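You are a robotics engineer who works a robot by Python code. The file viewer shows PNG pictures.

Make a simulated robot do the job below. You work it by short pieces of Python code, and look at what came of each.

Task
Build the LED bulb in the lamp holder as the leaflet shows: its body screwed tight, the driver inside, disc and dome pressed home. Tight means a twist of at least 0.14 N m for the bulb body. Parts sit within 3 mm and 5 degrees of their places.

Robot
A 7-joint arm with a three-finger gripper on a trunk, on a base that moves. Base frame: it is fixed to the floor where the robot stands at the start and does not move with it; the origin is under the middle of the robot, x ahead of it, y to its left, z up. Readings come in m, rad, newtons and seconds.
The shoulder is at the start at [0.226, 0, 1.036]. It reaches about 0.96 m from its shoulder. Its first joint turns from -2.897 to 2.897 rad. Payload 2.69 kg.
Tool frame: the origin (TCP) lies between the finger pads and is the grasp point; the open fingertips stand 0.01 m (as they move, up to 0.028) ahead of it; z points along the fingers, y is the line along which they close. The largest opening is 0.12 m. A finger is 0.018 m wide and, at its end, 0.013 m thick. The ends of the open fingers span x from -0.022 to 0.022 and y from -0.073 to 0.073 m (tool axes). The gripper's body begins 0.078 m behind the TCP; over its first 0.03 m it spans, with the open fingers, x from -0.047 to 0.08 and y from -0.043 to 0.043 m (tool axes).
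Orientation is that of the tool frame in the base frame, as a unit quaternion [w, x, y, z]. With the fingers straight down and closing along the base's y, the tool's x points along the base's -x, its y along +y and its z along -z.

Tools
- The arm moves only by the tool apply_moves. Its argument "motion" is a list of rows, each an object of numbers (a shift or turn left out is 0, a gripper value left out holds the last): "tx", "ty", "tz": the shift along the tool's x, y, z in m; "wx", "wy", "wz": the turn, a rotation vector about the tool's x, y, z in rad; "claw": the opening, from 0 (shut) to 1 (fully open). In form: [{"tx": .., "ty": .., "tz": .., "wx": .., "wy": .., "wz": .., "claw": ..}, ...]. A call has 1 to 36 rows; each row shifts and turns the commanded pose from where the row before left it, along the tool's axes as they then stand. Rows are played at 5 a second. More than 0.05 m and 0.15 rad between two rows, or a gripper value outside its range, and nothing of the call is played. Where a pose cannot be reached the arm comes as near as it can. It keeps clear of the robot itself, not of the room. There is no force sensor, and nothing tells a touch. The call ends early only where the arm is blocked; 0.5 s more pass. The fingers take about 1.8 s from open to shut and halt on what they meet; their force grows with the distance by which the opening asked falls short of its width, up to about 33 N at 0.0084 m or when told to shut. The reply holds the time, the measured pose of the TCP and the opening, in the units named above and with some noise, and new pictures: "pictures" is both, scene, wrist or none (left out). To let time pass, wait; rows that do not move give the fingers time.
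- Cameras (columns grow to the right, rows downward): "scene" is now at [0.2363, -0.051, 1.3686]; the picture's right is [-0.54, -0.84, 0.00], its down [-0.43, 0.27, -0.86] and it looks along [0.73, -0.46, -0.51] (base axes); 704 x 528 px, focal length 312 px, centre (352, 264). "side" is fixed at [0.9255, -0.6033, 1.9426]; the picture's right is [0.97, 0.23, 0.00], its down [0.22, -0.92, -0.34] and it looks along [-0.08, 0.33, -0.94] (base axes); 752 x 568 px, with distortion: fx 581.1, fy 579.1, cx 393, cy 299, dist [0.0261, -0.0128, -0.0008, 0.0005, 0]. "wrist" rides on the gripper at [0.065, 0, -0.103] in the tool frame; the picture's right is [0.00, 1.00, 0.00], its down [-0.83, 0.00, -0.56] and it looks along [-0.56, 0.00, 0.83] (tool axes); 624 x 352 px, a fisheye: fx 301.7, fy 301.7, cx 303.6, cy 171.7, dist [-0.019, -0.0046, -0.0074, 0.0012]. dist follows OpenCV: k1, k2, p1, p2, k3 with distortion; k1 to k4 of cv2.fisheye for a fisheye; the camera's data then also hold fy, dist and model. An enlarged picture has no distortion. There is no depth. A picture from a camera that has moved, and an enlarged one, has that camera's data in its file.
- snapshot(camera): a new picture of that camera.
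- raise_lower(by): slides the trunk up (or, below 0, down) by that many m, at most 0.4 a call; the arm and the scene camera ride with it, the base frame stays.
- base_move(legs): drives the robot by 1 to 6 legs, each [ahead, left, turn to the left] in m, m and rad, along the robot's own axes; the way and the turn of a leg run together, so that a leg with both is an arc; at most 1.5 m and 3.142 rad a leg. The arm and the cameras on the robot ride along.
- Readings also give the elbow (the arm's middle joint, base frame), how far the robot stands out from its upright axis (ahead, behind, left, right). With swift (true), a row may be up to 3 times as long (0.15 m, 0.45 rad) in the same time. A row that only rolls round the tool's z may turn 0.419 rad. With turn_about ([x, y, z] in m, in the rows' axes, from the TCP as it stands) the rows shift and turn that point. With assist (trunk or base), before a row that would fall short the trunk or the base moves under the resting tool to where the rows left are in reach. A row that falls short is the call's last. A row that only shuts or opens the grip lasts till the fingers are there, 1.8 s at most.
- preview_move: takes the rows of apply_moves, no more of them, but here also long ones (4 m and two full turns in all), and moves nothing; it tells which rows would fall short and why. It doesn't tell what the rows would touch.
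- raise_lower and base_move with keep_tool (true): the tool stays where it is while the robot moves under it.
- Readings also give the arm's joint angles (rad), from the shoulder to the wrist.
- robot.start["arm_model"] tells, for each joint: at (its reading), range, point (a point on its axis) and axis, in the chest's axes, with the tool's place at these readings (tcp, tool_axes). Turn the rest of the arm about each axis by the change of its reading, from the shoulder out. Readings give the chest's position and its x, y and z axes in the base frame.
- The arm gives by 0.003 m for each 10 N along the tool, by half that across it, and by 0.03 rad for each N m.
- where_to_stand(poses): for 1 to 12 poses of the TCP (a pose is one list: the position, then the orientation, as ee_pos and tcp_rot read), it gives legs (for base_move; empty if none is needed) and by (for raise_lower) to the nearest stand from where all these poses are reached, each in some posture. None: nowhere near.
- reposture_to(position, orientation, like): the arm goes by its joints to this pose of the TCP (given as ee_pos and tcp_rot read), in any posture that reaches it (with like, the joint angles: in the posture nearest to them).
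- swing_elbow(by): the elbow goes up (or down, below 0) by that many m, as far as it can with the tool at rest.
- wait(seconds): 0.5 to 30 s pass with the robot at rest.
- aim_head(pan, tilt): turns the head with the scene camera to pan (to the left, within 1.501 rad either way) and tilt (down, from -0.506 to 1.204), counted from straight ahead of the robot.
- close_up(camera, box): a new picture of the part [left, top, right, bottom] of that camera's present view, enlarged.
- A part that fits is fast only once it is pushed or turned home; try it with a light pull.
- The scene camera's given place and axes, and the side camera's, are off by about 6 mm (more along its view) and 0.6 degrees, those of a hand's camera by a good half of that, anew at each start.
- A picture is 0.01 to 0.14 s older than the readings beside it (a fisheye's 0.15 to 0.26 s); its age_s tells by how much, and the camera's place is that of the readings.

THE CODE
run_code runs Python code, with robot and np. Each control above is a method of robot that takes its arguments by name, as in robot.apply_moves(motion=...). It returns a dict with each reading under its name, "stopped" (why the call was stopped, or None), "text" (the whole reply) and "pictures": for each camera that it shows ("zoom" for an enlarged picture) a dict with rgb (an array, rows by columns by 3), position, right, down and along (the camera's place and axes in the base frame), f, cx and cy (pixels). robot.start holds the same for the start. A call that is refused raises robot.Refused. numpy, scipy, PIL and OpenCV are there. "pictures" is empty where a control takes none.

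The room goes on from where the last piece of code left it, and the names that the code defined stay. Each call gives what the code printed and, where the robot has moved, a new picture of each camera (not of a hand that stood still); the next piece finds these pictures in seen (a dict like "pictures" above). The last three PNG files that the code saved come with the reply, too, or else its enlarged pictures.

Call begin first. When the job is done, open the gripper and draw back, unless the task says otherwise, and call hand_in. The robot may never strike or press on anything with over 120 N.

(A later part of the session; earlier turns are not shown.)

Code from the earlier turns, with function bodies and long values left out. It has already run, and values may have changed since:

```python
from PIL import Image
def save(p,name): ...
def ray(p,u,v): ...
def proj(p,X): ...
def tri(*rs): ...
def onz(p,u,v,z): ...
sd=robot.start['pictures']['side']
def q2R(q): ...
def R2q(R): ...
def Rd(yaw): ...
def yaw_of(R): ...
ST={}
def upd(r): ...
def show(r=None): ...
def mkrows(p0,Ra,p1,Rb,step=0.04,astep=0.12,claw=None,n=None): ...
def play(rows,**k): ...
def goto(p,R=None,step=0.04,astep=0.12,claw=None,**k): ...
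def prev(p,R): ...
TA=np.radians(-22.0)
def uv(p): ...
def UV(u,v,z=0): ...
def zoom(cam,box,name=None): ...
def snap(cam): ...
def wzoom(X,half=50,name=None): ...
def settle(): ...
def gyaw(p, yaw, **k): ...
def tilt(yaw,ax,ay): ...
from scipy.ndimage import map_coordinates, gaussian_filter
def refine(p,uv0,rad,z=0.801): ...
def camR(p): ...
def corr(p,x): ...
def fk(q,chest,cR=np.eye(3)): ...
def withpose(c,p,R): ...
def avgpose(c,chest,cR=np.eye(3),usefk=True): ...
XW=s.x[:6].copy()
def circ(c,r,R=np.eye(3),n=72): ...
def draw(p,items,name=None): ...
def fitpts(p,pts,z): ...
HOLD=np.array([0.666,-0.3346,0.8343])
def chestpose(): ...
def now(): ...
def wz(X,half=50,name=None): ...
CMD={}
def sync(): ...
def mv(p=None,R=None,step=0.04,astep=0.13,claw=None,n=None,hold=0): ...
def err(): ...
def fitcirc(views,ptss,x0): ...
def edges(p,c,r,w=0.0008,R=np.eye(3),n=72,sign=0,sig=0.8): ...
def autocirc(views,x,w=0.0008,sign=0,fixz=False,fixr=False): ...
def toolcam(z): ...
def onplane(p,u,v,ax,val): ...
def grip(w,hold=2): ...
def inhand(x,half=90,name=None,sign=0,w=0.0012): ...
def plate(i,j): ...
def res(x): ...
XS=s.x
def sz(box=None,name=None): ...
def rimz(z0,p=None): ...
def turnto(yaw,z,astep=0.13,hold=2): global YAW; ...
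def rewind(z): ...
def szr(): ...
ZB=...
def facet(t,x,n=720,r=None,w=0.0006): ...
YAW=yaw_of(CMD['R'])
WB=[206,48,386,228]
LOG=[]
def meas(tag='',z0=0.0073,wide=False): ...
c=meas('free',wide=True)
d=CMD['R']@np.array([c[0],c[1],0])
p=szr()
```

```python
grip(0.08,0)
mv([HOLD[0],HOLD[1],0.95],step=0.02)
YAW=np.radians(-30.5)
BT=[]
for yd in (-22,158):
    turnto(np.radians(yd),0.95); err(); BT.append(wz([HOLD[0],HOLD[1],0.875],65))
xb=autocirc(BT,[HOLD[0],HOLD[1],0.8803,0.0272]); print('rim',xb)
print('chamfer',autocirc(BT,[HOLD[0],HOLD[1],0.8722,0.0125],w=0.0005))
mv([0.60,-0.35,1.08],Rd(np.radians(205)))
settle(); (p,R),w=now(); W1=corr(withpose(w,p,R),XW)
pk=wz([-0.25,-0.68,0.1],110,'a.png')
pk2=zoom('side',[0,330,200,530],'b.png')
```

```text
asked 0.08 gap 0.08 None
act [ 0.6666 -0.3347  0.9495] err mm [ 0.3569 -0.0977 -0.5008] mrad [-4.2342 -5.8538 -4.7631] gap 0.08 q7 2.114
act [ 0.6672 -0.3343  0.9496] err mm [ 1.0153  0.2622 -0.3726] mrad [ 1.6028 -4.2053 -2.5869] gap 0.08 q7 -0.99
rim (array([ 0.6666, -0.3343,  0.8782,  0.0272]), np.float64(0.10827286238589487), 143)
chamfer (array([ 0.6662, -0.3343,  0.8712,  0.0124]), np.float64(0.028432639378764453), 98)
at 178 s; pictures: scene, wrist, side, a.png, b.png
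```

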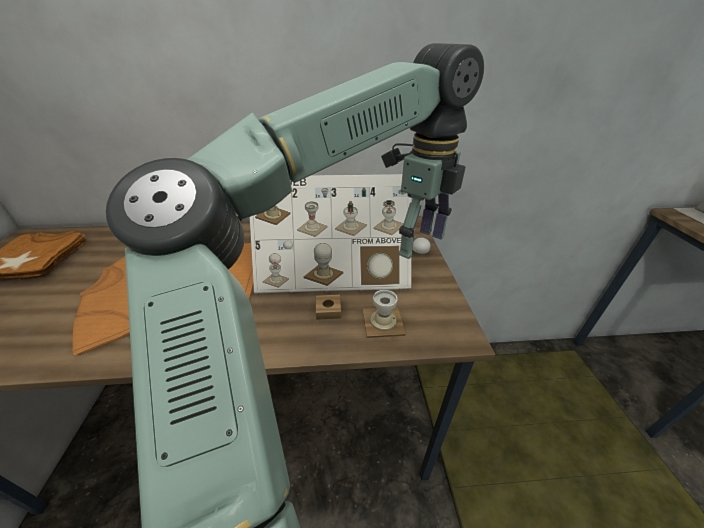

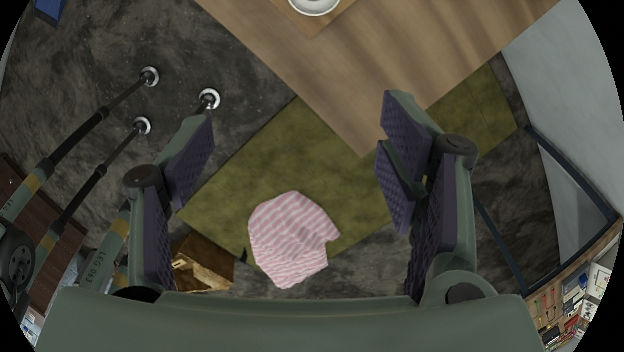

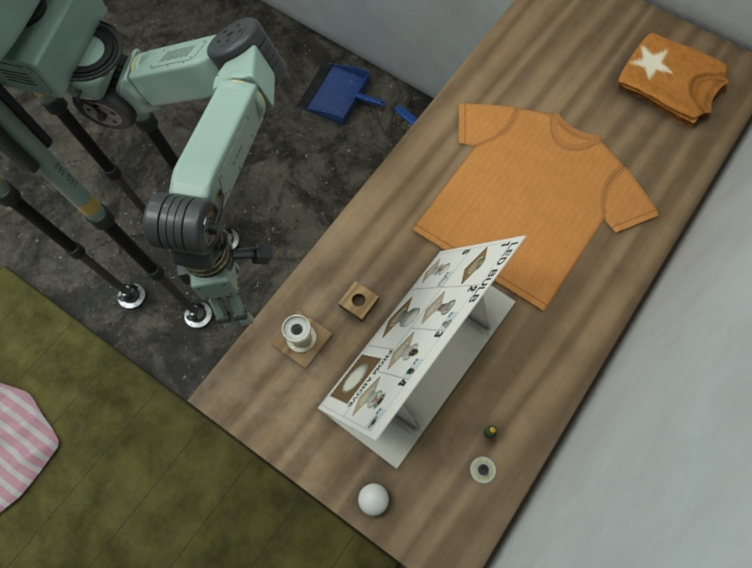

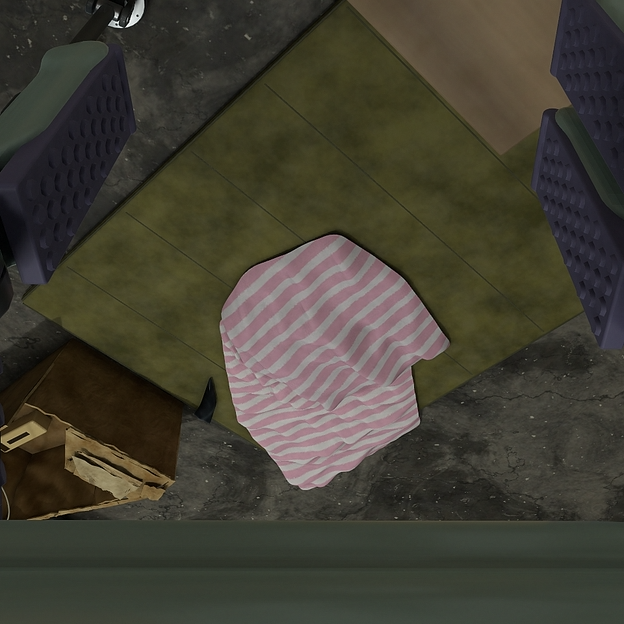

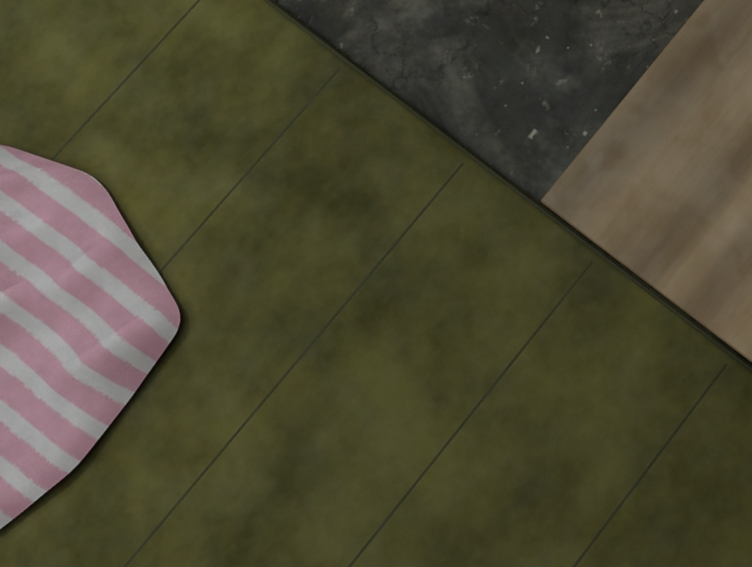

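```python
for a,b in [((335,235),(180,318)),((252,267),(95,177)),((395,271),(80,466))]:
    X,e=tri(ray(pk,*a),ray(pk2,*b)); print(X,uv(X),e, uv(onz(pk,*a,0.01)))
for a in [(450,341),(420,420),(220,318),(22,297),(182,400),(65,343)]: print(a,uv(onz(pk,*a,0.01)))
print('table corner',uv(onz(pk,502,153,0.795)))
print('tab2',[uv(onz(W1,*a,0)) for a in [(528,128),(478,205)]],'carpet corner',uv(onz(W1,516,127,0)))
print('robot',uv([0.003,-0.001]))
for n,p in dict(driver=[1.071,-0.432,0.85],disc=[1.074,-0.5,0.825],dome=[0.883,-0.603,0.83]).items(): print(n,uv(p))
```

```text
[-0.1455 -0.6628  0.0603] [-0.5255 -0.3799] [0.004832775783477732, 0.004832775783477724] [-0.5588 -0.4078]
[-0.303  -0.5433  0.0536] [-0.7163 -0.328 ] [0.0030164629853721685, 0.003016462985372016] [-0.7438 -0.3498]
[-0.2311 -0.8416 -0.014 ] [-0.5379 -0.5776] [0.007344118578567645, 0.007344118578567374] [-0.5334 -0.5628]
(450, 341) [-0.5798 -0.8036]
(420, 420) [-0.807 -0.967]
(220, 318) [-0.9035 -0.4006]
(22, 297) [-1.1656 -0.0684]
(182, 400) [-1.1756 -0.5167]
(65, 343) [-1.2164 -0.2122]
table corner [-0.0025 -0.0049]
tab2 [array([ 0.6309, -0.9832]), array([ 0.1455, -1.2501])] carpet corner [ 0.5587 -0.9177]
robot [-0.6357  0.2894]
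driver [0.516  0.2899]
disc [0.5442 0.228 ]
dome [0.4057 0.0609]
at 178 s; pictures: none, as the robot has not moved
```

```python
Rt=tilt(np.pi,0,-0.35)
print(prev([0.58,-0.2,1.0],Rt))
mv([0.58,-0.2,1.0],Rt); settle(); (p,R),w=now(); W2=corr(withpose(w,p,R),XW); save(W2,'a.png'); show()
k=zoom('side',[0,0,260,340],'b.png')
```

```text
every row is in reach
t 179.5 p [0.5801, -0.1996, 1.0003] yaw 179.6 zax [-0.3389  0.001  -0.9408] gap 0.08 
   q [-0.494, 1.847, 1.307, 1.758, 0.895, 1.838, -1.408] elb [0.5444, 0.1358, 1.1424] stop None
at 179 s; pictures: scene, wrist, side, a.png, b.png
```

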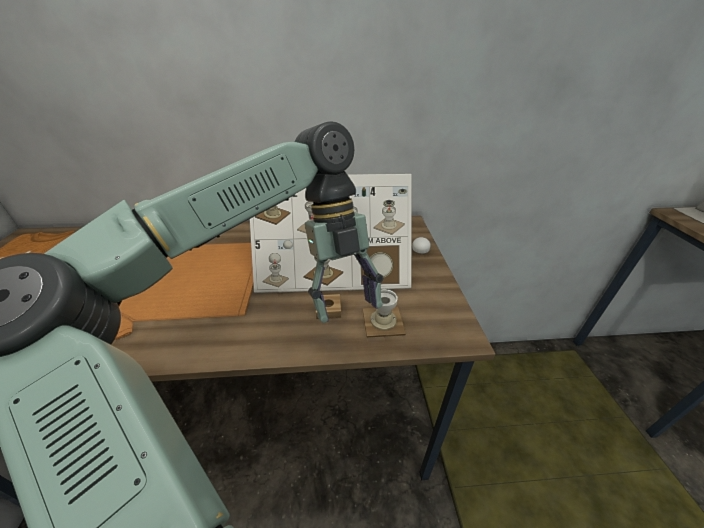

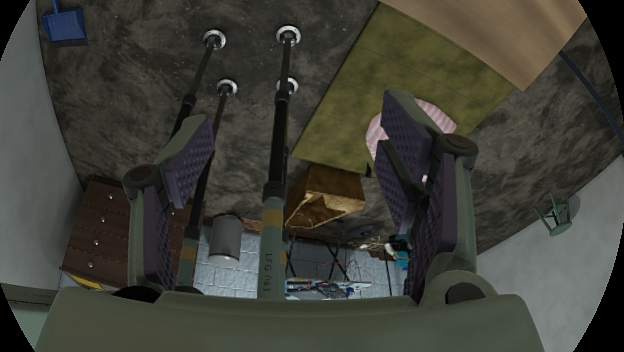

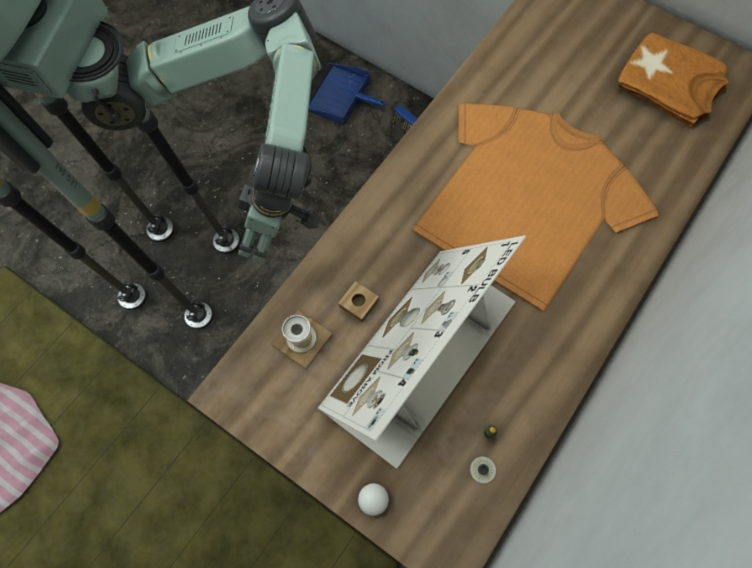

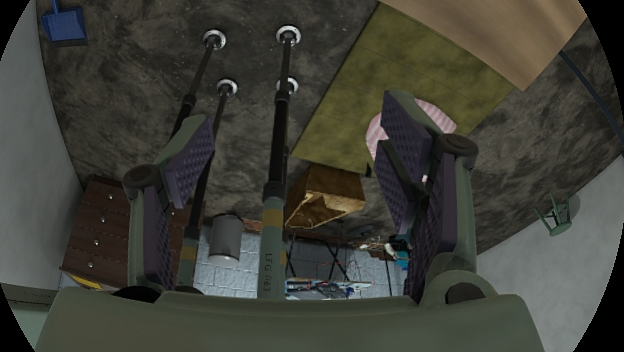

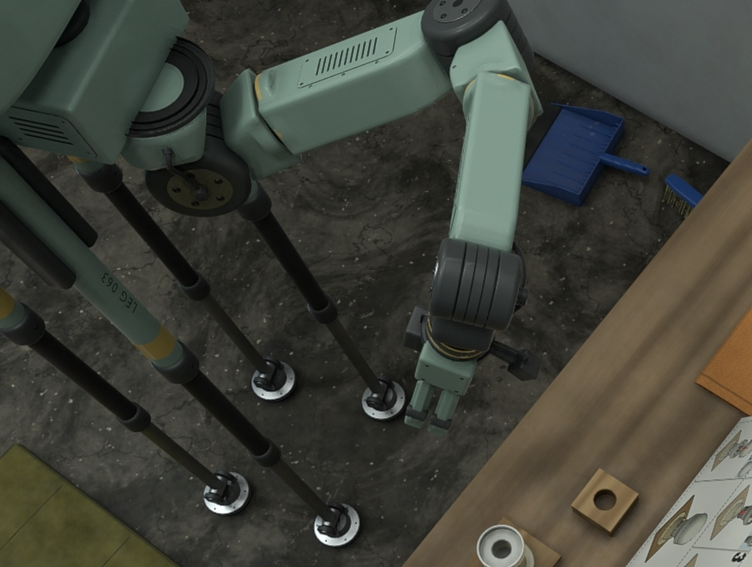

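```python
print(tri(ray(W2,274,215),ray(sd,95,210)))
print(prev([0.52,0.15,1.07],Rd(np.radians(90))))
mv([0.52,0.15,1.07],Rd(np.radians(90))); show(); print(ST['r']['stands out'])
def base():
    x,y,h=ST['r']['robot x, y, heading']; return np.array([x,y]),h
def drive(u,v):
    p,h=base(); d=UV(u,v)[:2]-p; c,s=np.cos(h),np.sin(h)
    r=upd(robot.base_move(legs=[[float(c*d[0]+s*d[1]),float(-s*d[0]+c*d[1]),0.0]])); p,h=base()
    print('at uv',uv(p),'hdg',np.degrees(h-TA).round(1),r['stopped'],'t',r['time_s'],'tool uv',uv(ST['p']),ST['p'][2]); return r
def face(deg):
    p,h=base(); r=upd(robot.base_move(legs=[[0,0,float(np.radians(deg)+TA-h)]])); p,h=base()
    print('at uv',uv(p),'hdg',np.degrees(h-TA).round(1),r['stopped'],'t',r['time_s']); return r
face(35.6); r=drive(-0.50,0.133); print(r['text'])
```

```text
(array([ 0.1368, -0.1502,  0.7909]), [0.005405821265905192, 0.005405821265905318])
every row is in reach
t 182.5 p [0.5221, 0.1536, 1.0677] yaw 89.7 zax [ 0.0042 -0.0014 -1.    ] gap 0.08 
   q [-1.634, 1.918, 0.974, 2.073, 0.955, 1.868, 0.93] elb [0.2348, 0.3335, 1.1756] stop None
[0.584, 0.306, 0.409, 0.306]
at uv [-0.6424  0.2875] hdg 35.8 None t 183.8
at uv [-0.4994  0.134 ] hdg 34.8 None t 186.2 tool uv [-0.1574  0.5567] 1.0694
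time_s: 186.2
ee_pos: [0.5466, 0.0676, 1.0694]
tcp_rot: [-0.003, 0.782, -0.623, 0.001]
finger_gap: 0.08
joint angles: [-1.632, 1.922, 0.974, 2.075, 0.955, 1.868, 0.925]
elbow: [0.2235, 0.1774, 1.1783]
trunk travel left (down, up): [-0.613, 0.0]
robot x, y, heading: [0.0712, -0.1962, 0.223]
stands out: [0.584, 0.306, 0.409, 0.306]
chest position: [0.1943, -0.1702, 1.0366]
chest axes: [[0.9739, 0.2271, -0.0001], [-0.2271, 0.9739, -0.0003], [0.0, 0.0003, 1.0]]
head pan, tilt: [-0.45, 0.651]
at 186 s; pictures: scene, wrist, side
```

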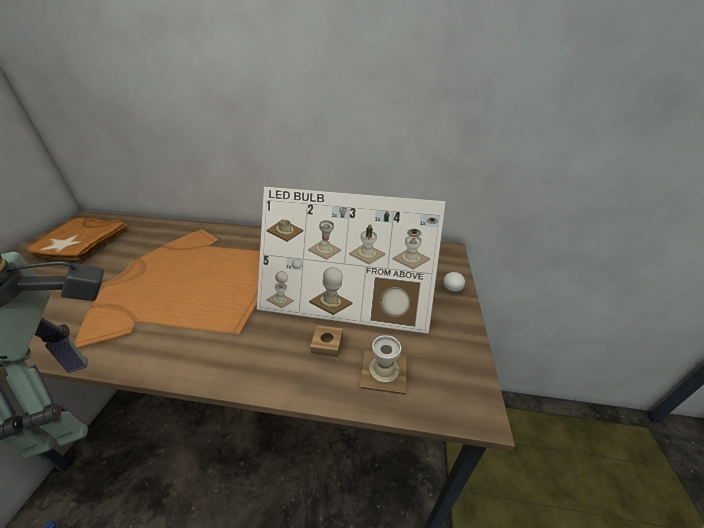

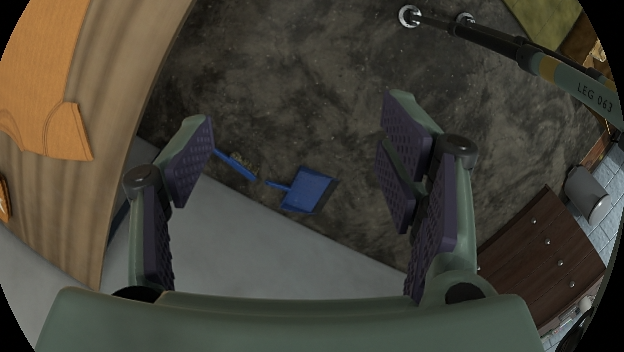

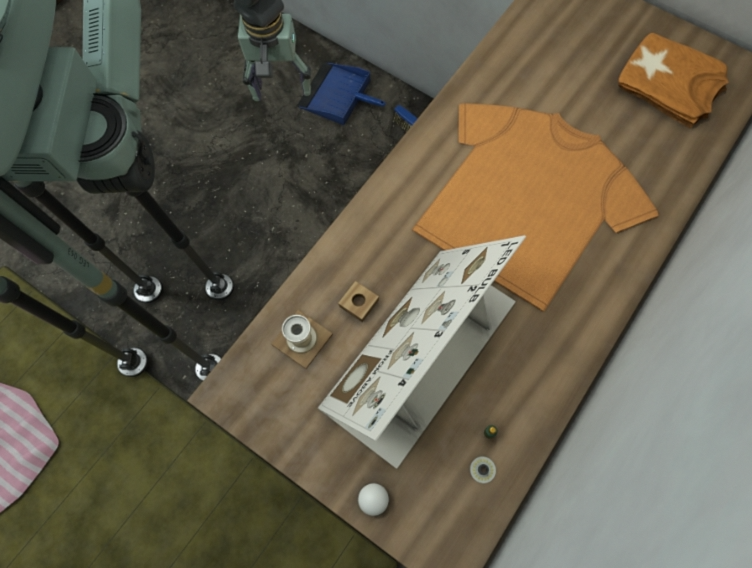

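```python
for wp in [(-0.355,-0.07),(-0.30,-0.147),(-0.262,-0.198)]:
    r=drive(*wp)
    if r['stopped']: print(r['text']); break
```

```text
at uv [-0.3476 -0.0768] hdg 35.6 None t 188.8 tool uv [-0.0121  0.351 ] 1.0683
at uv [-0.3004 -0.1443] hdg 35.6 None t 190.5 tool uv [0.0369 0.2824] 1.0688
at uv [-0.2682 -0.1983] hdg 35.2 None t 191.5 tool uv [0.0773 0.2246] 1.07
at 192 s; pictures: scene, wrist, side
```

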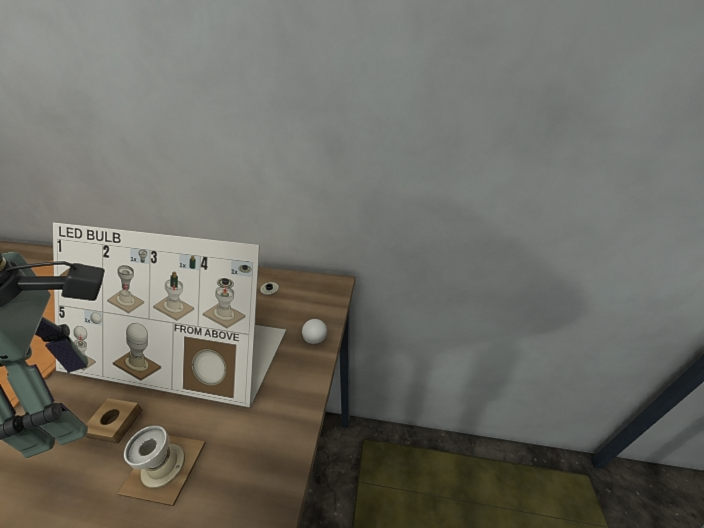

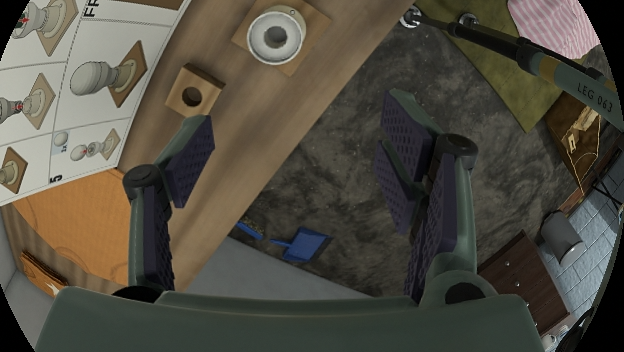

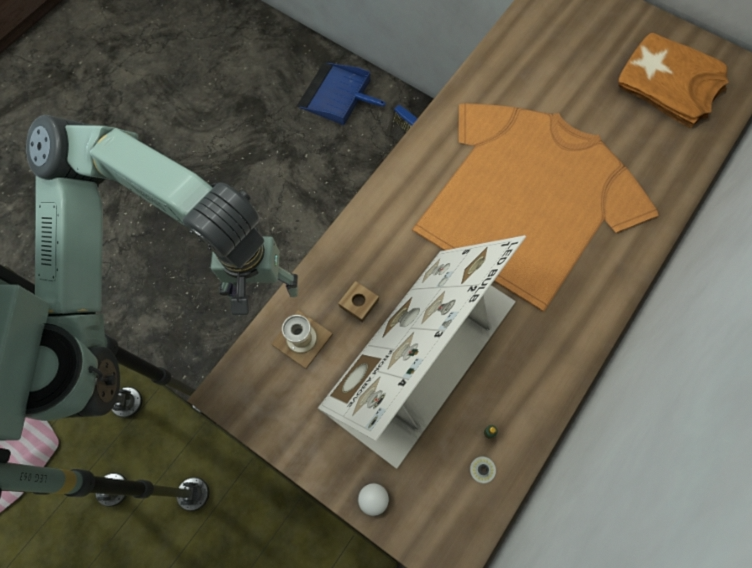

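```python
ok=True
for wp in [(-0.18,-0.314),(-0.10,-0.43)]:
    r=drive(*wp)
    if r['stopped']: print(r['text']); ok=False; break
if ok:
    face(62); r=drive(0.115,-0.415); print(r['text'])
    upd(robot.aim_head(pan=0.0,tilt=0.75))
```

```text
at uv [-0.176  -0.3157] hdg 35.4 None t 193.4 tool uv [0.1637 0.1113] 1.0687
at uv [-0.1004 -0.4279] hdg 35.3 None t 195.2 tool uv [ 0.2375 -0.0001] 1.0674
at uv [-0.1016 -0.4251] hdg 61.6 None t 197.0
at uv [ 0.1105 -0.4175] hdg 61.5 None t 199.3 tool uv [0.2269 0.1162] 1.0686
time_s: 199.3
ee_pos: [0.7379, -0.4848, 1.0686]
tcp_rot: [-0.003, 0.905, -0.426, 0.0]
finger_gap: 0.08
joint angles: [-1.632, 1.92, 0.974, 2.075, 0.955, 1.868, 0.925]
elbow: [0.3969, -0.5276, 1.1778]
trunk travel left (down, up): [-0.613, 0.0]
robot x, y, heading: [0.4301, -0.936, 0.69]
stands out: [0.584, 0.306, 0.409, 0.306]
chest position: [0.5303, -0.8534, 1.0353]
chest axes: [[0.769, 0.6393, -0.0003], [-0.6393, 0.769, 0.0001], [0.0003, 0.0001, 1.0]]
head pan, tilt: [-0.45, 0.651]
at 201 s; pictures: scene, wrist, side
```

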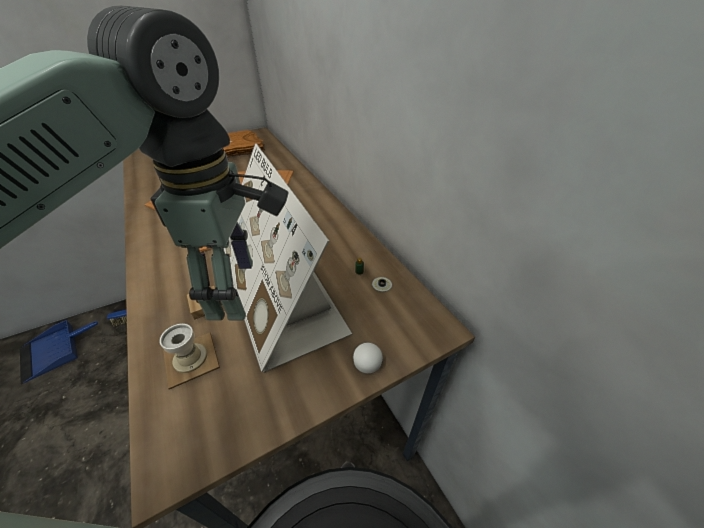

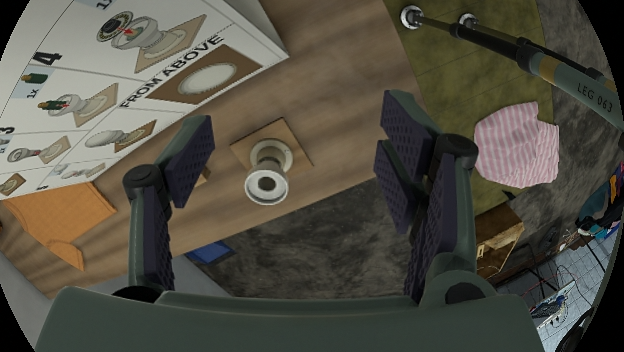

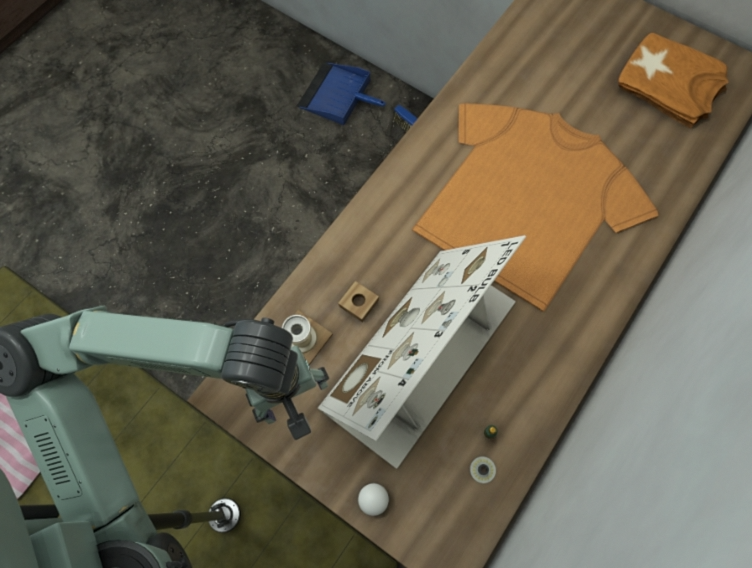

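```python
a=corr(zoom('scene',[340,248,400,300],'a.png'),XS)
b=corr(zoom('scene',[338,330,398,385],'b.png'),XS)
c=corr(zoom('scene',[150,310,230,395],'c.png'),XS)
sc2=corr(seen['scene'],XS)
for n,A,B in [('leafTR',(328,240),(376,438)),('leafTL',(256,144),(526,237)),('dome',(368,357),(373,499)),('disc',(382,284),(483,469)),('driver',(359.5,260),(493,431)),('body',(176,336),(296,328))]:
    X,e=tri(ray(sc2,*A),ray(sd,*B)); print(n,X,uv(X),e)
print(uv(onz(sc2,474,339,0.795)))
```

```text
leafTR [ 0.8797 -0.5187  1.0667] [0.3711 0.1379] [0.0010478090717487248, 0.0010478090717488122]
leafTL [ 1.0403 -0.1431  1.07  ] [0.3793 0.5463] [0.00030593535816896645, 0.0003059353581690466]
dome [ 0.8873 -0.601   0.8145] [0.409  0.0644] [0.0005257440260104045, 0.000525744026010219]
disc [ 1.0754 -0.5013  0.8027] [0.546  0.2273] [0.001541177776174906, 0.0015411777761750063]
driver [ 1.0748 -0.4323  0.8431] [0.5196 0.291 ] [0.00021463682670649534, 0.0002146368267066462]
body [ 0.6696 -0.3362  0.8857] [0.1079 0.2284] [0.0026241622848911694, 0.0026241622848912835]
[0.6354 0.0027]
at 201 s; pictures: a.png, b.png, c.png
```

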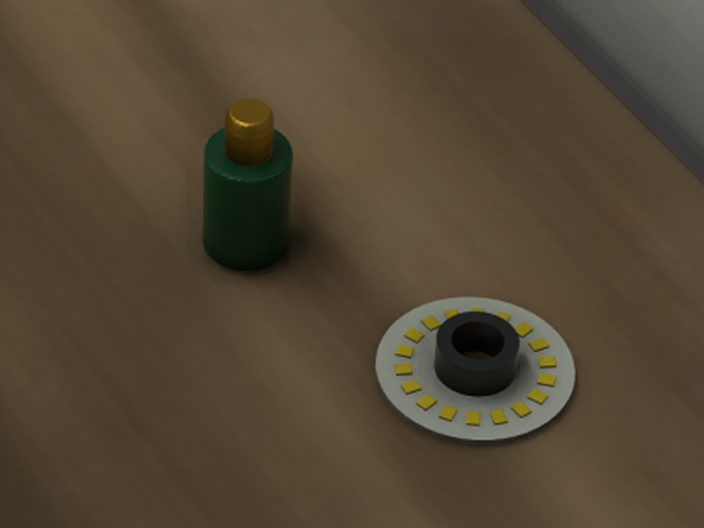

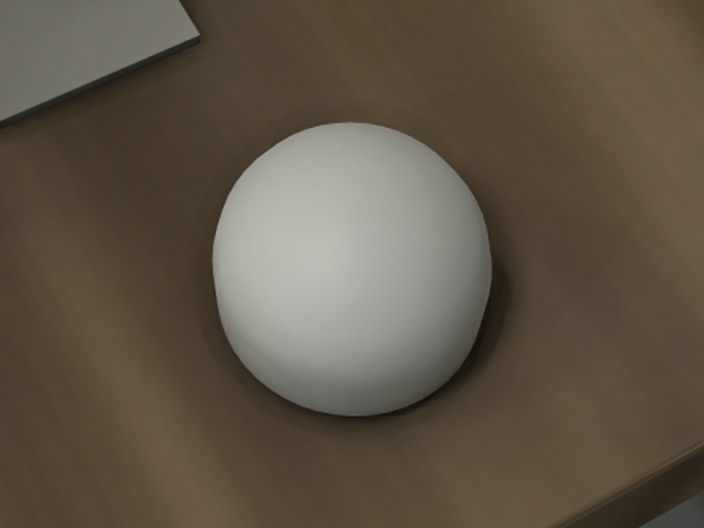

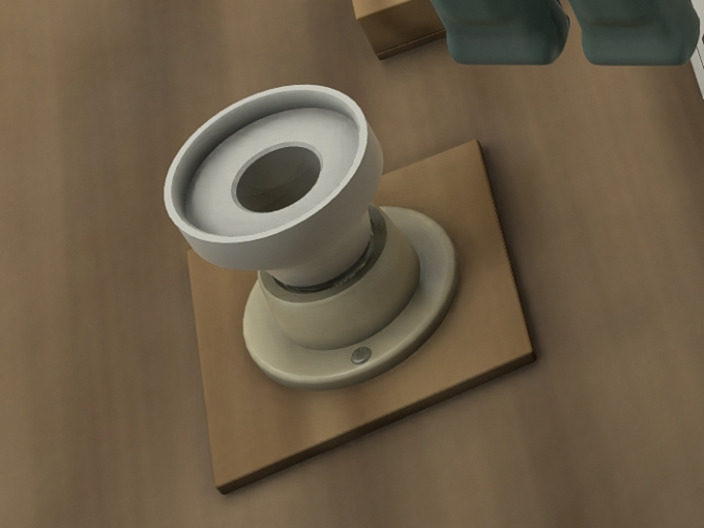

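```python
sync(); YAW=yaw_of(CMD['R']); print(np.degrees(YAW))
def go(p,yaw=None,step=0.04,astep=0.13,hold=0,claw=None):
    global YAW
    yaw=YAW if yaw is None else np.radians(yaw); p=np.array(p,float)
    n=int(np.ceil(abs(yaw-YAW)/2.0)) or 1; rows=[]; pa,Ra=CMD['p'],CMD['R']; p0=pa.copy()
    for i in range(1,n+1):
        pb=p0+(p-p0)*i/n; Rb=Rd(YAW+(yaw-YAW)*i/n); rows+=mkrows(pa,Ra,pb,Rb,step,astep,claw); pa,Ra=pb,Rb
    r=play(rows+[{} for i in range(hold)]); YAW=yaw
    if r['stopped']: sync()
    else: CMD['p'],CMD['R']=pa,Ra
    return r
def arm():
    e=np.array(ST['r']['elbow']); print('tool uv',uv(ST['p']),ST['p'][2],'elbow uv',uv(e),e[2],'q',ST['q'])
go([HOLD[0],HOLD[1],1.05],100)
BT=[]
for yd in (68,158,248):
    go([HOLD[0],HOLD[1],0.93],yd,hold=3); err(); arm(); BT.append(wz([HOLD[0],HOLD[1],0.875],70))
Image.fromarray(np.hstack([draw(c,[circ([0.6662,-0.3343,0.8795],0.0272),circ([0.6662,-0.3343,0.8712],0.0124)]) for c in BT])).save('a.png')
```

```text
129.6293359596966
act [ 0.6657 -0.3351  0.9299] err mm [-0.2735 -0.4809 -0.1409] mrad [-0.3508  0.4999 -0.5404] gap 0.08 q7 2.44
tool uv [0.1036 0.2275] 0.9307 elbow uv [-0.0991 -0.0669] 1.1163 q [-1.721  1.777  1.379  1.895  1.314  1.682  2.44 ]
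act [ 0.6656 -0.3341  0.9297] err mm [-0.4213  0.5135 -0.3478] mrad [-0.5912 -1.5016  2.3326] gap 0.08 q7 0.904
tool uv [0.1034 0.2293] 0.9298 elbow uv [-0.0917 -0.0757] 1.1535 q [-1.74   1.892  1.461  1.894  1.23   1.569  0.904]
act [ 0.6654 -0.3348  0.9301] err mm [-0.6474 -0.241   0.1298] mrad [-0.0096 -0.8013  1.8215] gap 0.08 q7 -0.665
tool uv [0.103  0.2287] 0.9293 elbow uv [-0.0929 -0.0778] 1.1527 q [-1.742  1.897  1.461  1.895  1.227  1.566 -0.665]
at 210 s; pictures: scene, wrist, side, a.png
```

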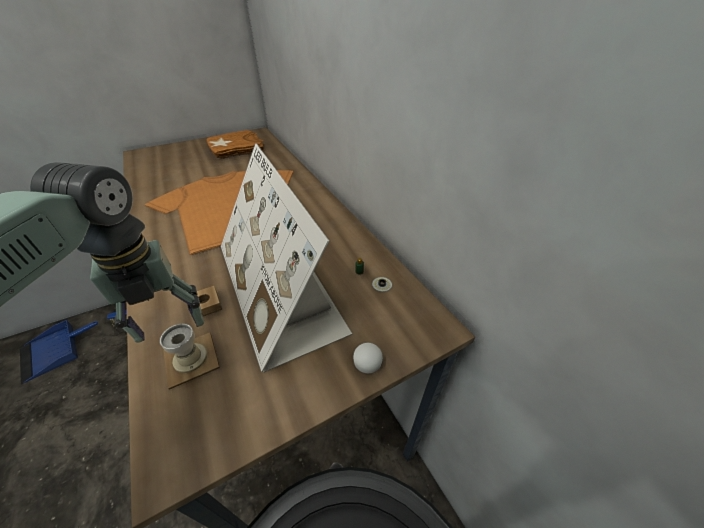

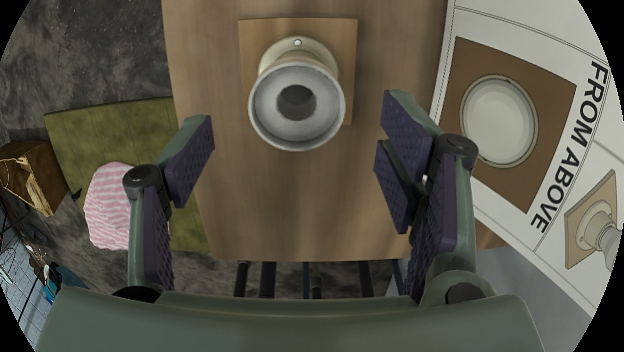

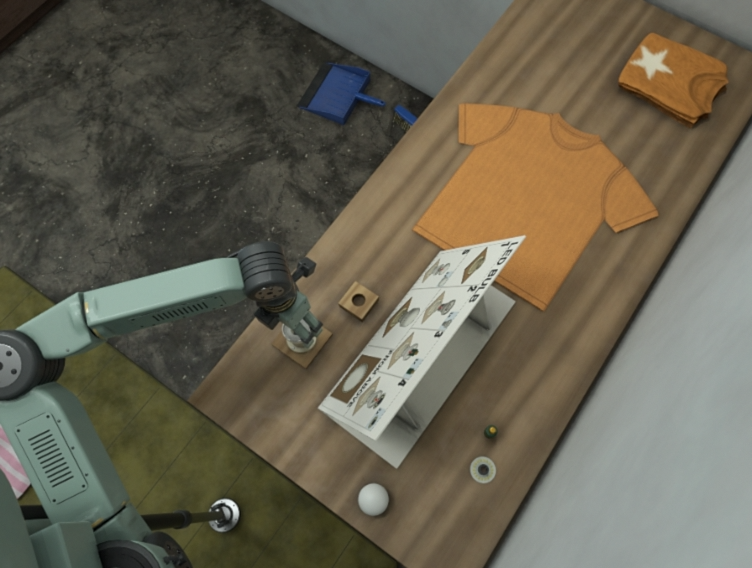

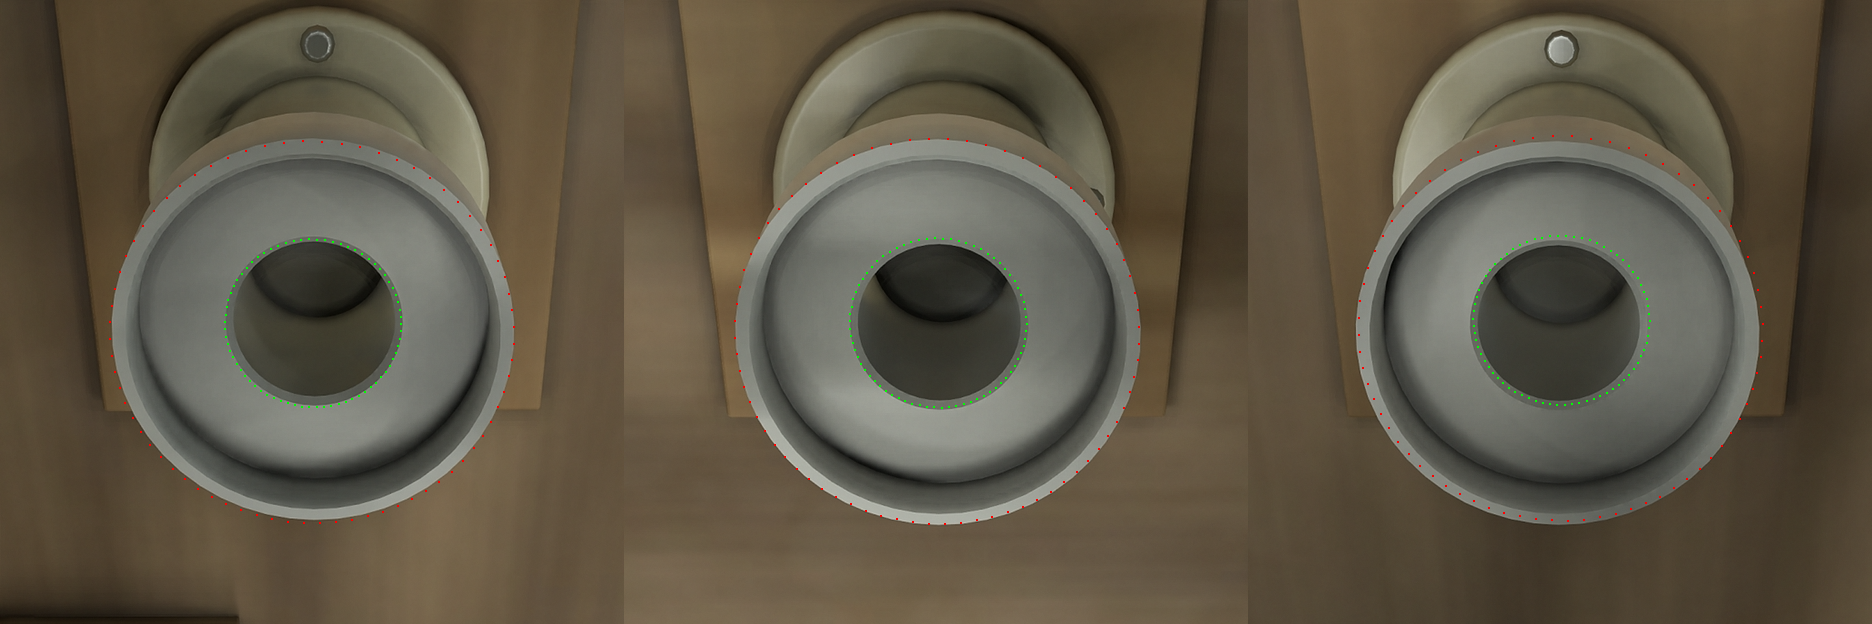

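```python
BODYC=np.array([0.6662,-0.3345]); ZR=0.8797; ZF=0.8714
go(UV(0.106,0.2,1.03)); arm()
for p in (UV(0.2,0.0,1.03),UV(0.36,0.0,1.03),UV(0.5,0.0,1.03)):
    t=prev(p,CMD['R']); print(t)
    if 'every row' not in t: break
    go(p); arm()
```

```text
tool uv [0.1038 0.199 ] 1.0283 elbow uv [-0.0912 -0.0943] 1.182 q [-1.791  1.95   1.234  1.859  1.107  1.758 -0.67 ]
every row is in reach
tool uv [0.1994 0.0011] 1.0288 elbow uv [-0.1111 -0.1646] 1.1761 q [-1.984  1.906  0.808  2.438  0.773  1.744 -1.154]
every row is in reach
tool uv [0.3597 0.0002] 1.0304 elbow uv [0.0022 0.0204] 1.204 q [-1.318  2.     0.923  2.335  0.817  1.679 -1.7  ]
every row is in reach
tool uv [ 0.4992 -0.0014] 1.0298 elbow uv [0.1632 0.1011] 1.1946 q [-0.775  1.986  1.122  2.096  0.984  1.714 -1.953]
at 216 s; pictures: scene, wrist, side
```

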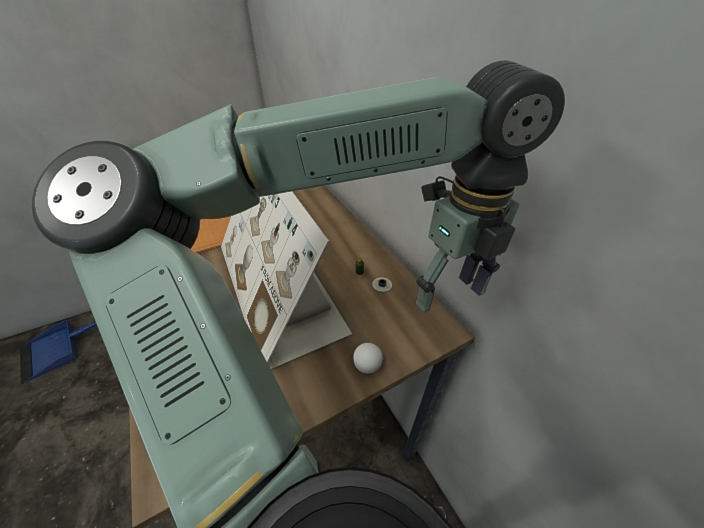

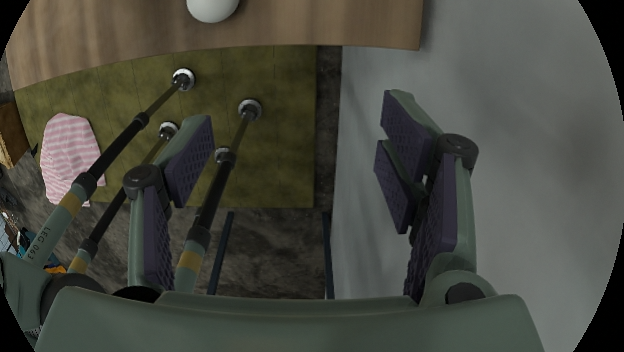

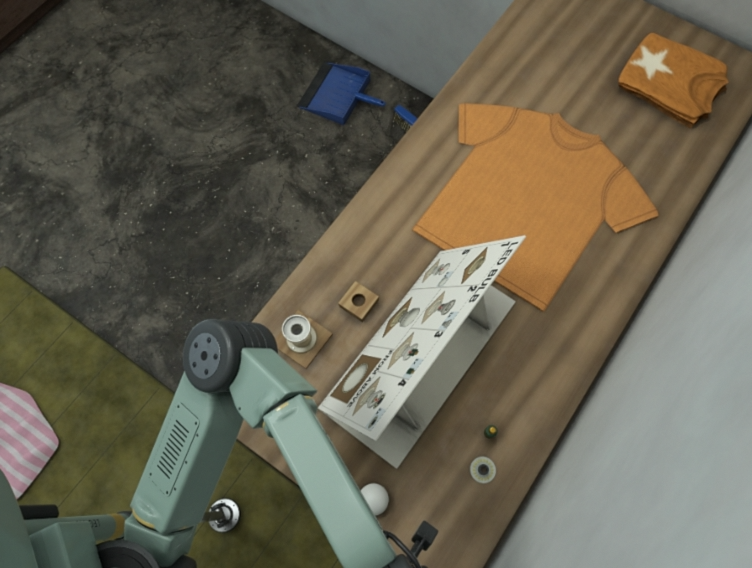

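```python
LP=np.array([UV(0.22+(0.375-0.22)*a,0.138+(0.55-0.138)*b,0.80+(1.07-0.80)*a) for a in np.linspace(0,1,30) for b in np.linspace(0,1,42)])
def segd(a,b,P=LP):
    d=b-a; t=np.clip((P-a)@d/(d@d),0,1); return np.linalg.norm(P-(a+t[:,None]*d),axis=1).min()
def clear():
    e=np.array(ST['r']['elbow']); w=ST['p']-ST['R'][:,2]*0.2354; ch,cR=chestpose(); s=ch+cR@[0.1,0,0]
    c=dict(upper=segd(s,e)-0.065,fore=segd(e,w)-0.05,wrist=segd(w,w+ST['R'][:,2]*0.15)-0.057)
    print('tool',uv(ST['p']),ST['p'][2],'elbow',uv(e),e[2],{k:round(v,3) for k,v in c.items()},'q2',ST['q'][1],'q7',ST['q'][6]); return min(c.values())
def elbow_up(by=0.1):
    r=upd(robot.swing_elbow(by=by)); 
    if r['stopped']: print('swing:',r['stopped'])
    sync(); return r
go(UV(0.52,0.15,1.03)); clear()
go(UV(0.52,0.28,1.0)); clear()
r=elbow_up(); print(r['text']); clear()
go(UV(0.52,0.28,0.97)); clear()
go(UV(0.52,0.28,0.94)); clear()
```

```text
tool [0.518  0.1493] 1.0291 elbow [0.1729 0.1156] 1.1675 {'upper': np.float64(0.155), 'fore': np.float64(0.099), 'wrist': np.float64(0.093)} q2 1.922 q7 -1.569
tool [0.5191 0.2781] 0.998 elbow [0.2022 0.127 ] 1.1429 {'upper': np.float64(0.12), 'fore': np.float64(0.068), 'wrist': np.float64(0.088)} q2 1.862 q7 -1.223
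time_s: 219.5
ee_pos: [1.0704, -0.4432, 0.9977]
tcp_rot: [0.0, 0.829, 0.559, 0.001]
finger_gap: 0.08
joint angles: [-0.634, 2.155, 1.789, 1.319, 0.951, 1.532, -1.101]
elbow: [0.715, -0.5047, 1.2254]
trunk travel left (down, up): [-0.613, 0.0]
robot x, y, heading: [0.4304, -0.9361, 0.69]
stands out: [0.886, 0.306, 0.306, 0.306]
chest position: [0.5306, -0.853, 1.0338]
chest axes: [[0.7689, 0.6393, -0.0001], [-0.6393, 0.7689, -0.0001], [0.0, 0.0002, 1.0]]
head pan, tilt: [-0.002, 0.749]
tool [0.5196 0.2793] 0.9977 elbow [0.2131 0.0891] 1.2254 {'upper': np.float64(0.16), 'fore': np.float64(0.109), 'wrist': np.float64(0.088)} q2 2.155 q7 -1.101
tool [0.5189 0.2792] 0.9707 elbow [0.2008 0.1034] 1.2038 {'upper': np.float64(0.154), 'fore': np.float64(0.085), 'wrist': np.float64(0.087)} q2 2.075 q7 -1.147
tool [0.5207 0.2806] 0.9406 elbow [0.197  0.1165] 1.1723 {'upper': np.float64(0.139), 'fore': np.float64(0.054), 'wrist': np.float64(0.089)} q2 1.976 q7 -1.192
at 221 s; pictures: scene, wrist, side
```

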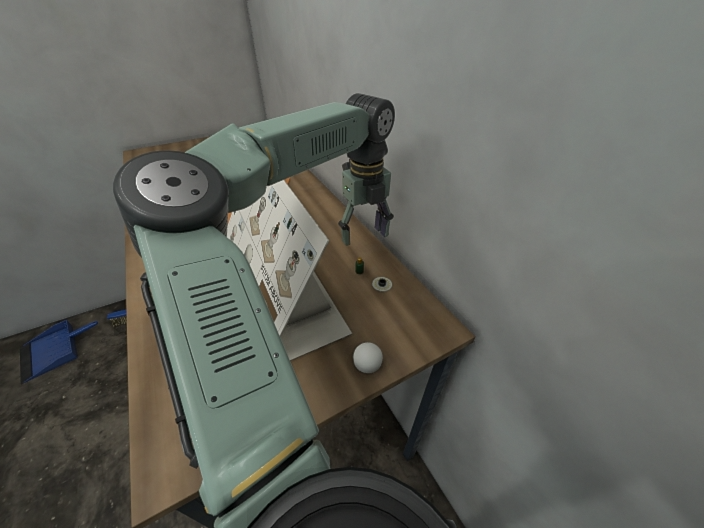

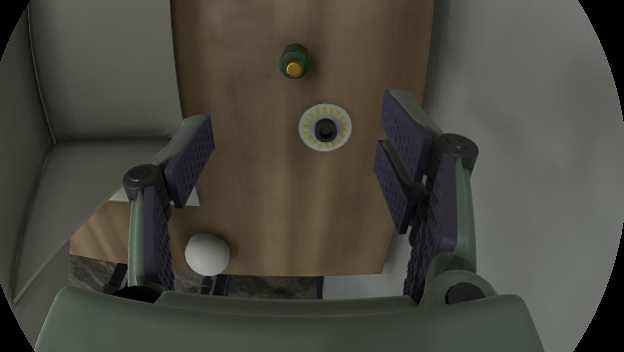

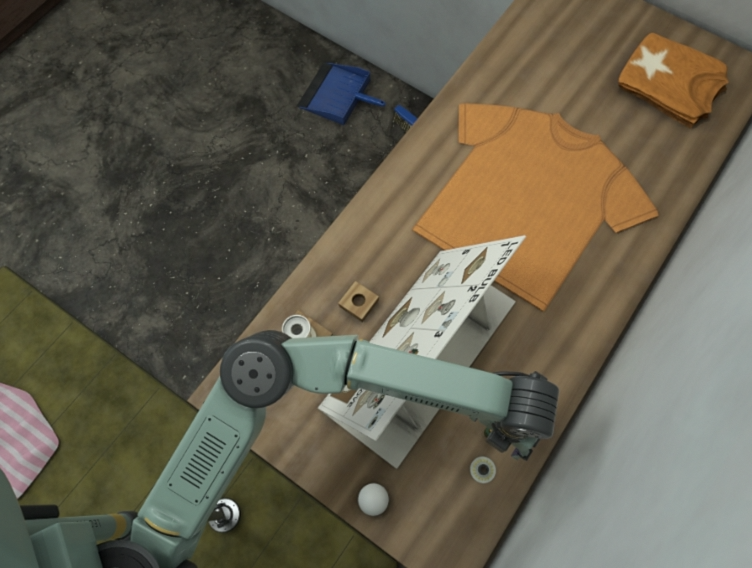

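```python
elbow_up(); clear()
DRV=np.array([1.072,-0.433,0.82]); DSC=np.array([1.074,-0.501,0.80])
DV=[];SV=[]
go(UV(0.52,0.30,0.91),hold=3); clear(); elbow_up(); settle(); DV.append(wz(DRV,40)); SV.append(wz(DSC,50))
go(UV(0.535,0.235,0.91),hold=3); clear(); settle(); DV.append(wz(DRV,40)); SV.append(wz(DSC,50))
Image.fromarray(np.hstack([c['rgb'] for c in DV])).save('a.png')
Image.fromarray(np.hstack([c['rgb'] for c in SV])).save('b.png')
```

```text
tool [0.5211 0.2804] 0.9406 elbow [0.2174 0.0938] 1.2225 {'upper': np.float64(0.155), 'fore': np.float64(0.077), 'wrist': np.float64(0.089)} q2 2.154 q7 -1.1
tool [0.5197 0.3009] 0.9097 elbow [0.2136 0.1113] 1.1894 {'upper': np.float64(0.135), 'fore': np.float64(0.045), 'wrist': np.float64(0.088)} q2 2.044 q7 -1.1
tool [0.5349 0.2352] 0.9121 elbow [0.2064 0.0997] 1.2118 {'upper': np.float64(0.155), 'fore': np.float64(0.057), 'wrist': np.float64(0.103)} q2 2.103 q7 -1.267
at 226 s; pictures: scene, wrist, side, a.png, b.png
```

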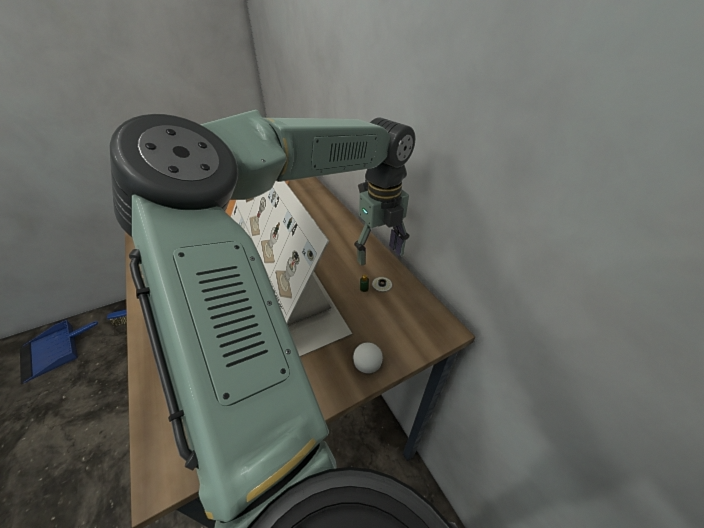

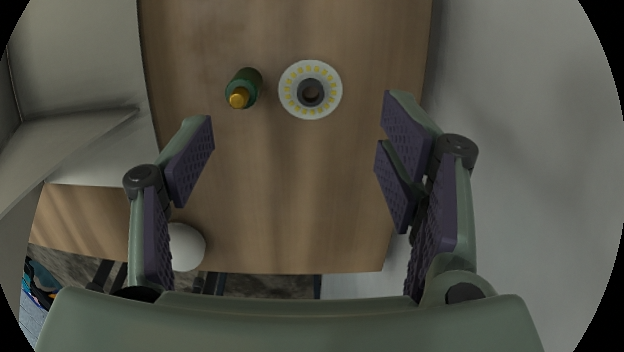

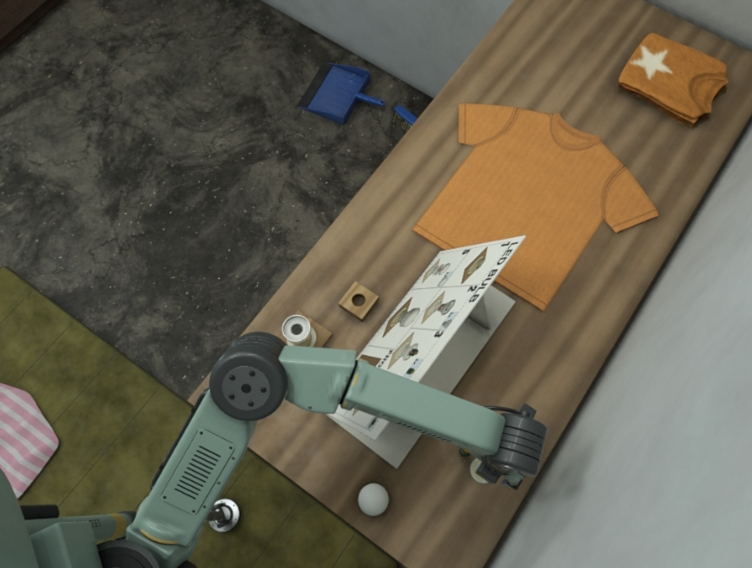

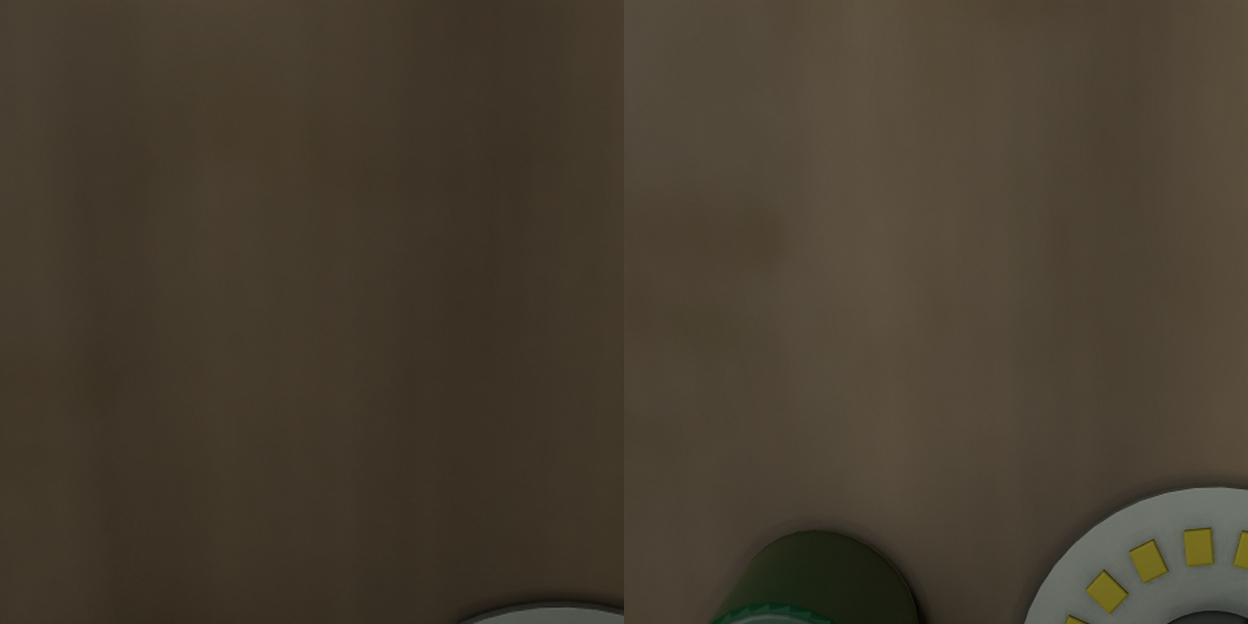

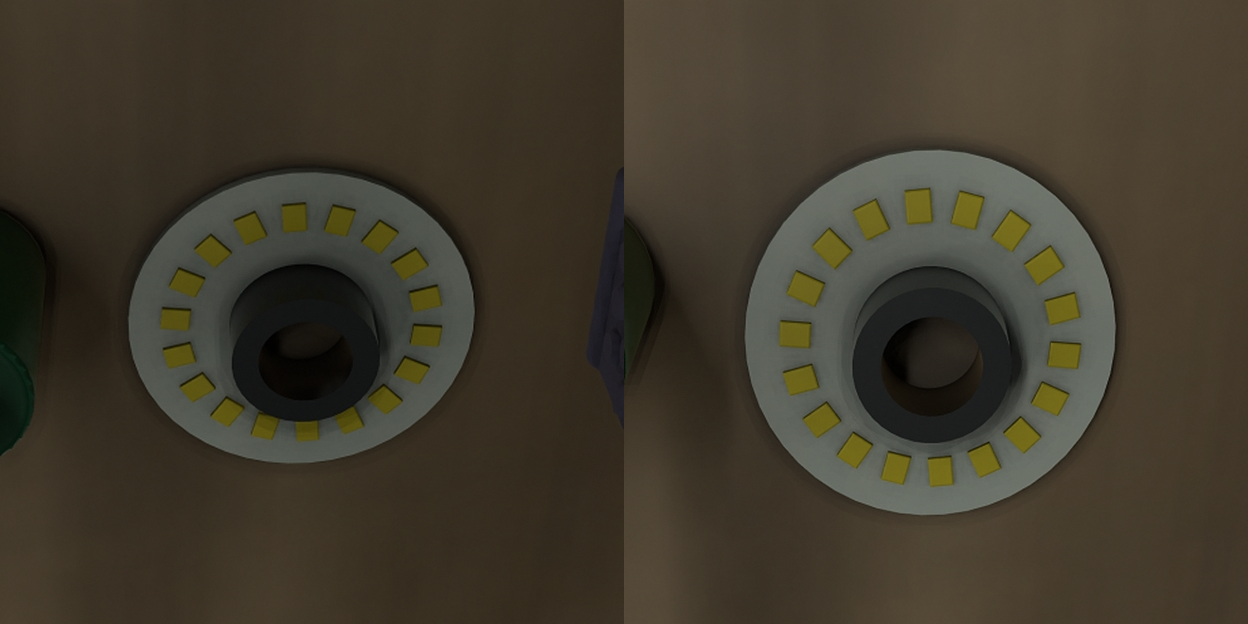

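```python
(p,R),w=now(); w=corr(withpose(w,p,R),XW); X=onz(w,243,93,0.827); print(X,uv(X)); DRV=X
DV=[wz(DRV,40,'a.png')]
zoom('scene',[335,250,405,305],'b.png')
go(UV(0.52,0.235,1.0),hold=2); clear()
sd2=snap('side'); df=np.abs(sd2['rgb'].astype(int)-sd['rgb']).sum(2); Image.fromarray(np.clip(df*2,0,255).astype(np.uint8)).save('c.png')
```

```text
[ 1.0332 -0.4775  0.827 ] [0.4979 0.2335]
tool [0.5201 0.2358] 1.0024 elbow [0.1847 0.1116] 1.1901 {'upper': np.float64(0.157), 'fore': np.float64(0.096), 'wrist': np.float64(0.089)} q2 1.997 q7 -1.304
at 227 s; pictures: scene, wrist, side, a.png, b.png, c.png
```

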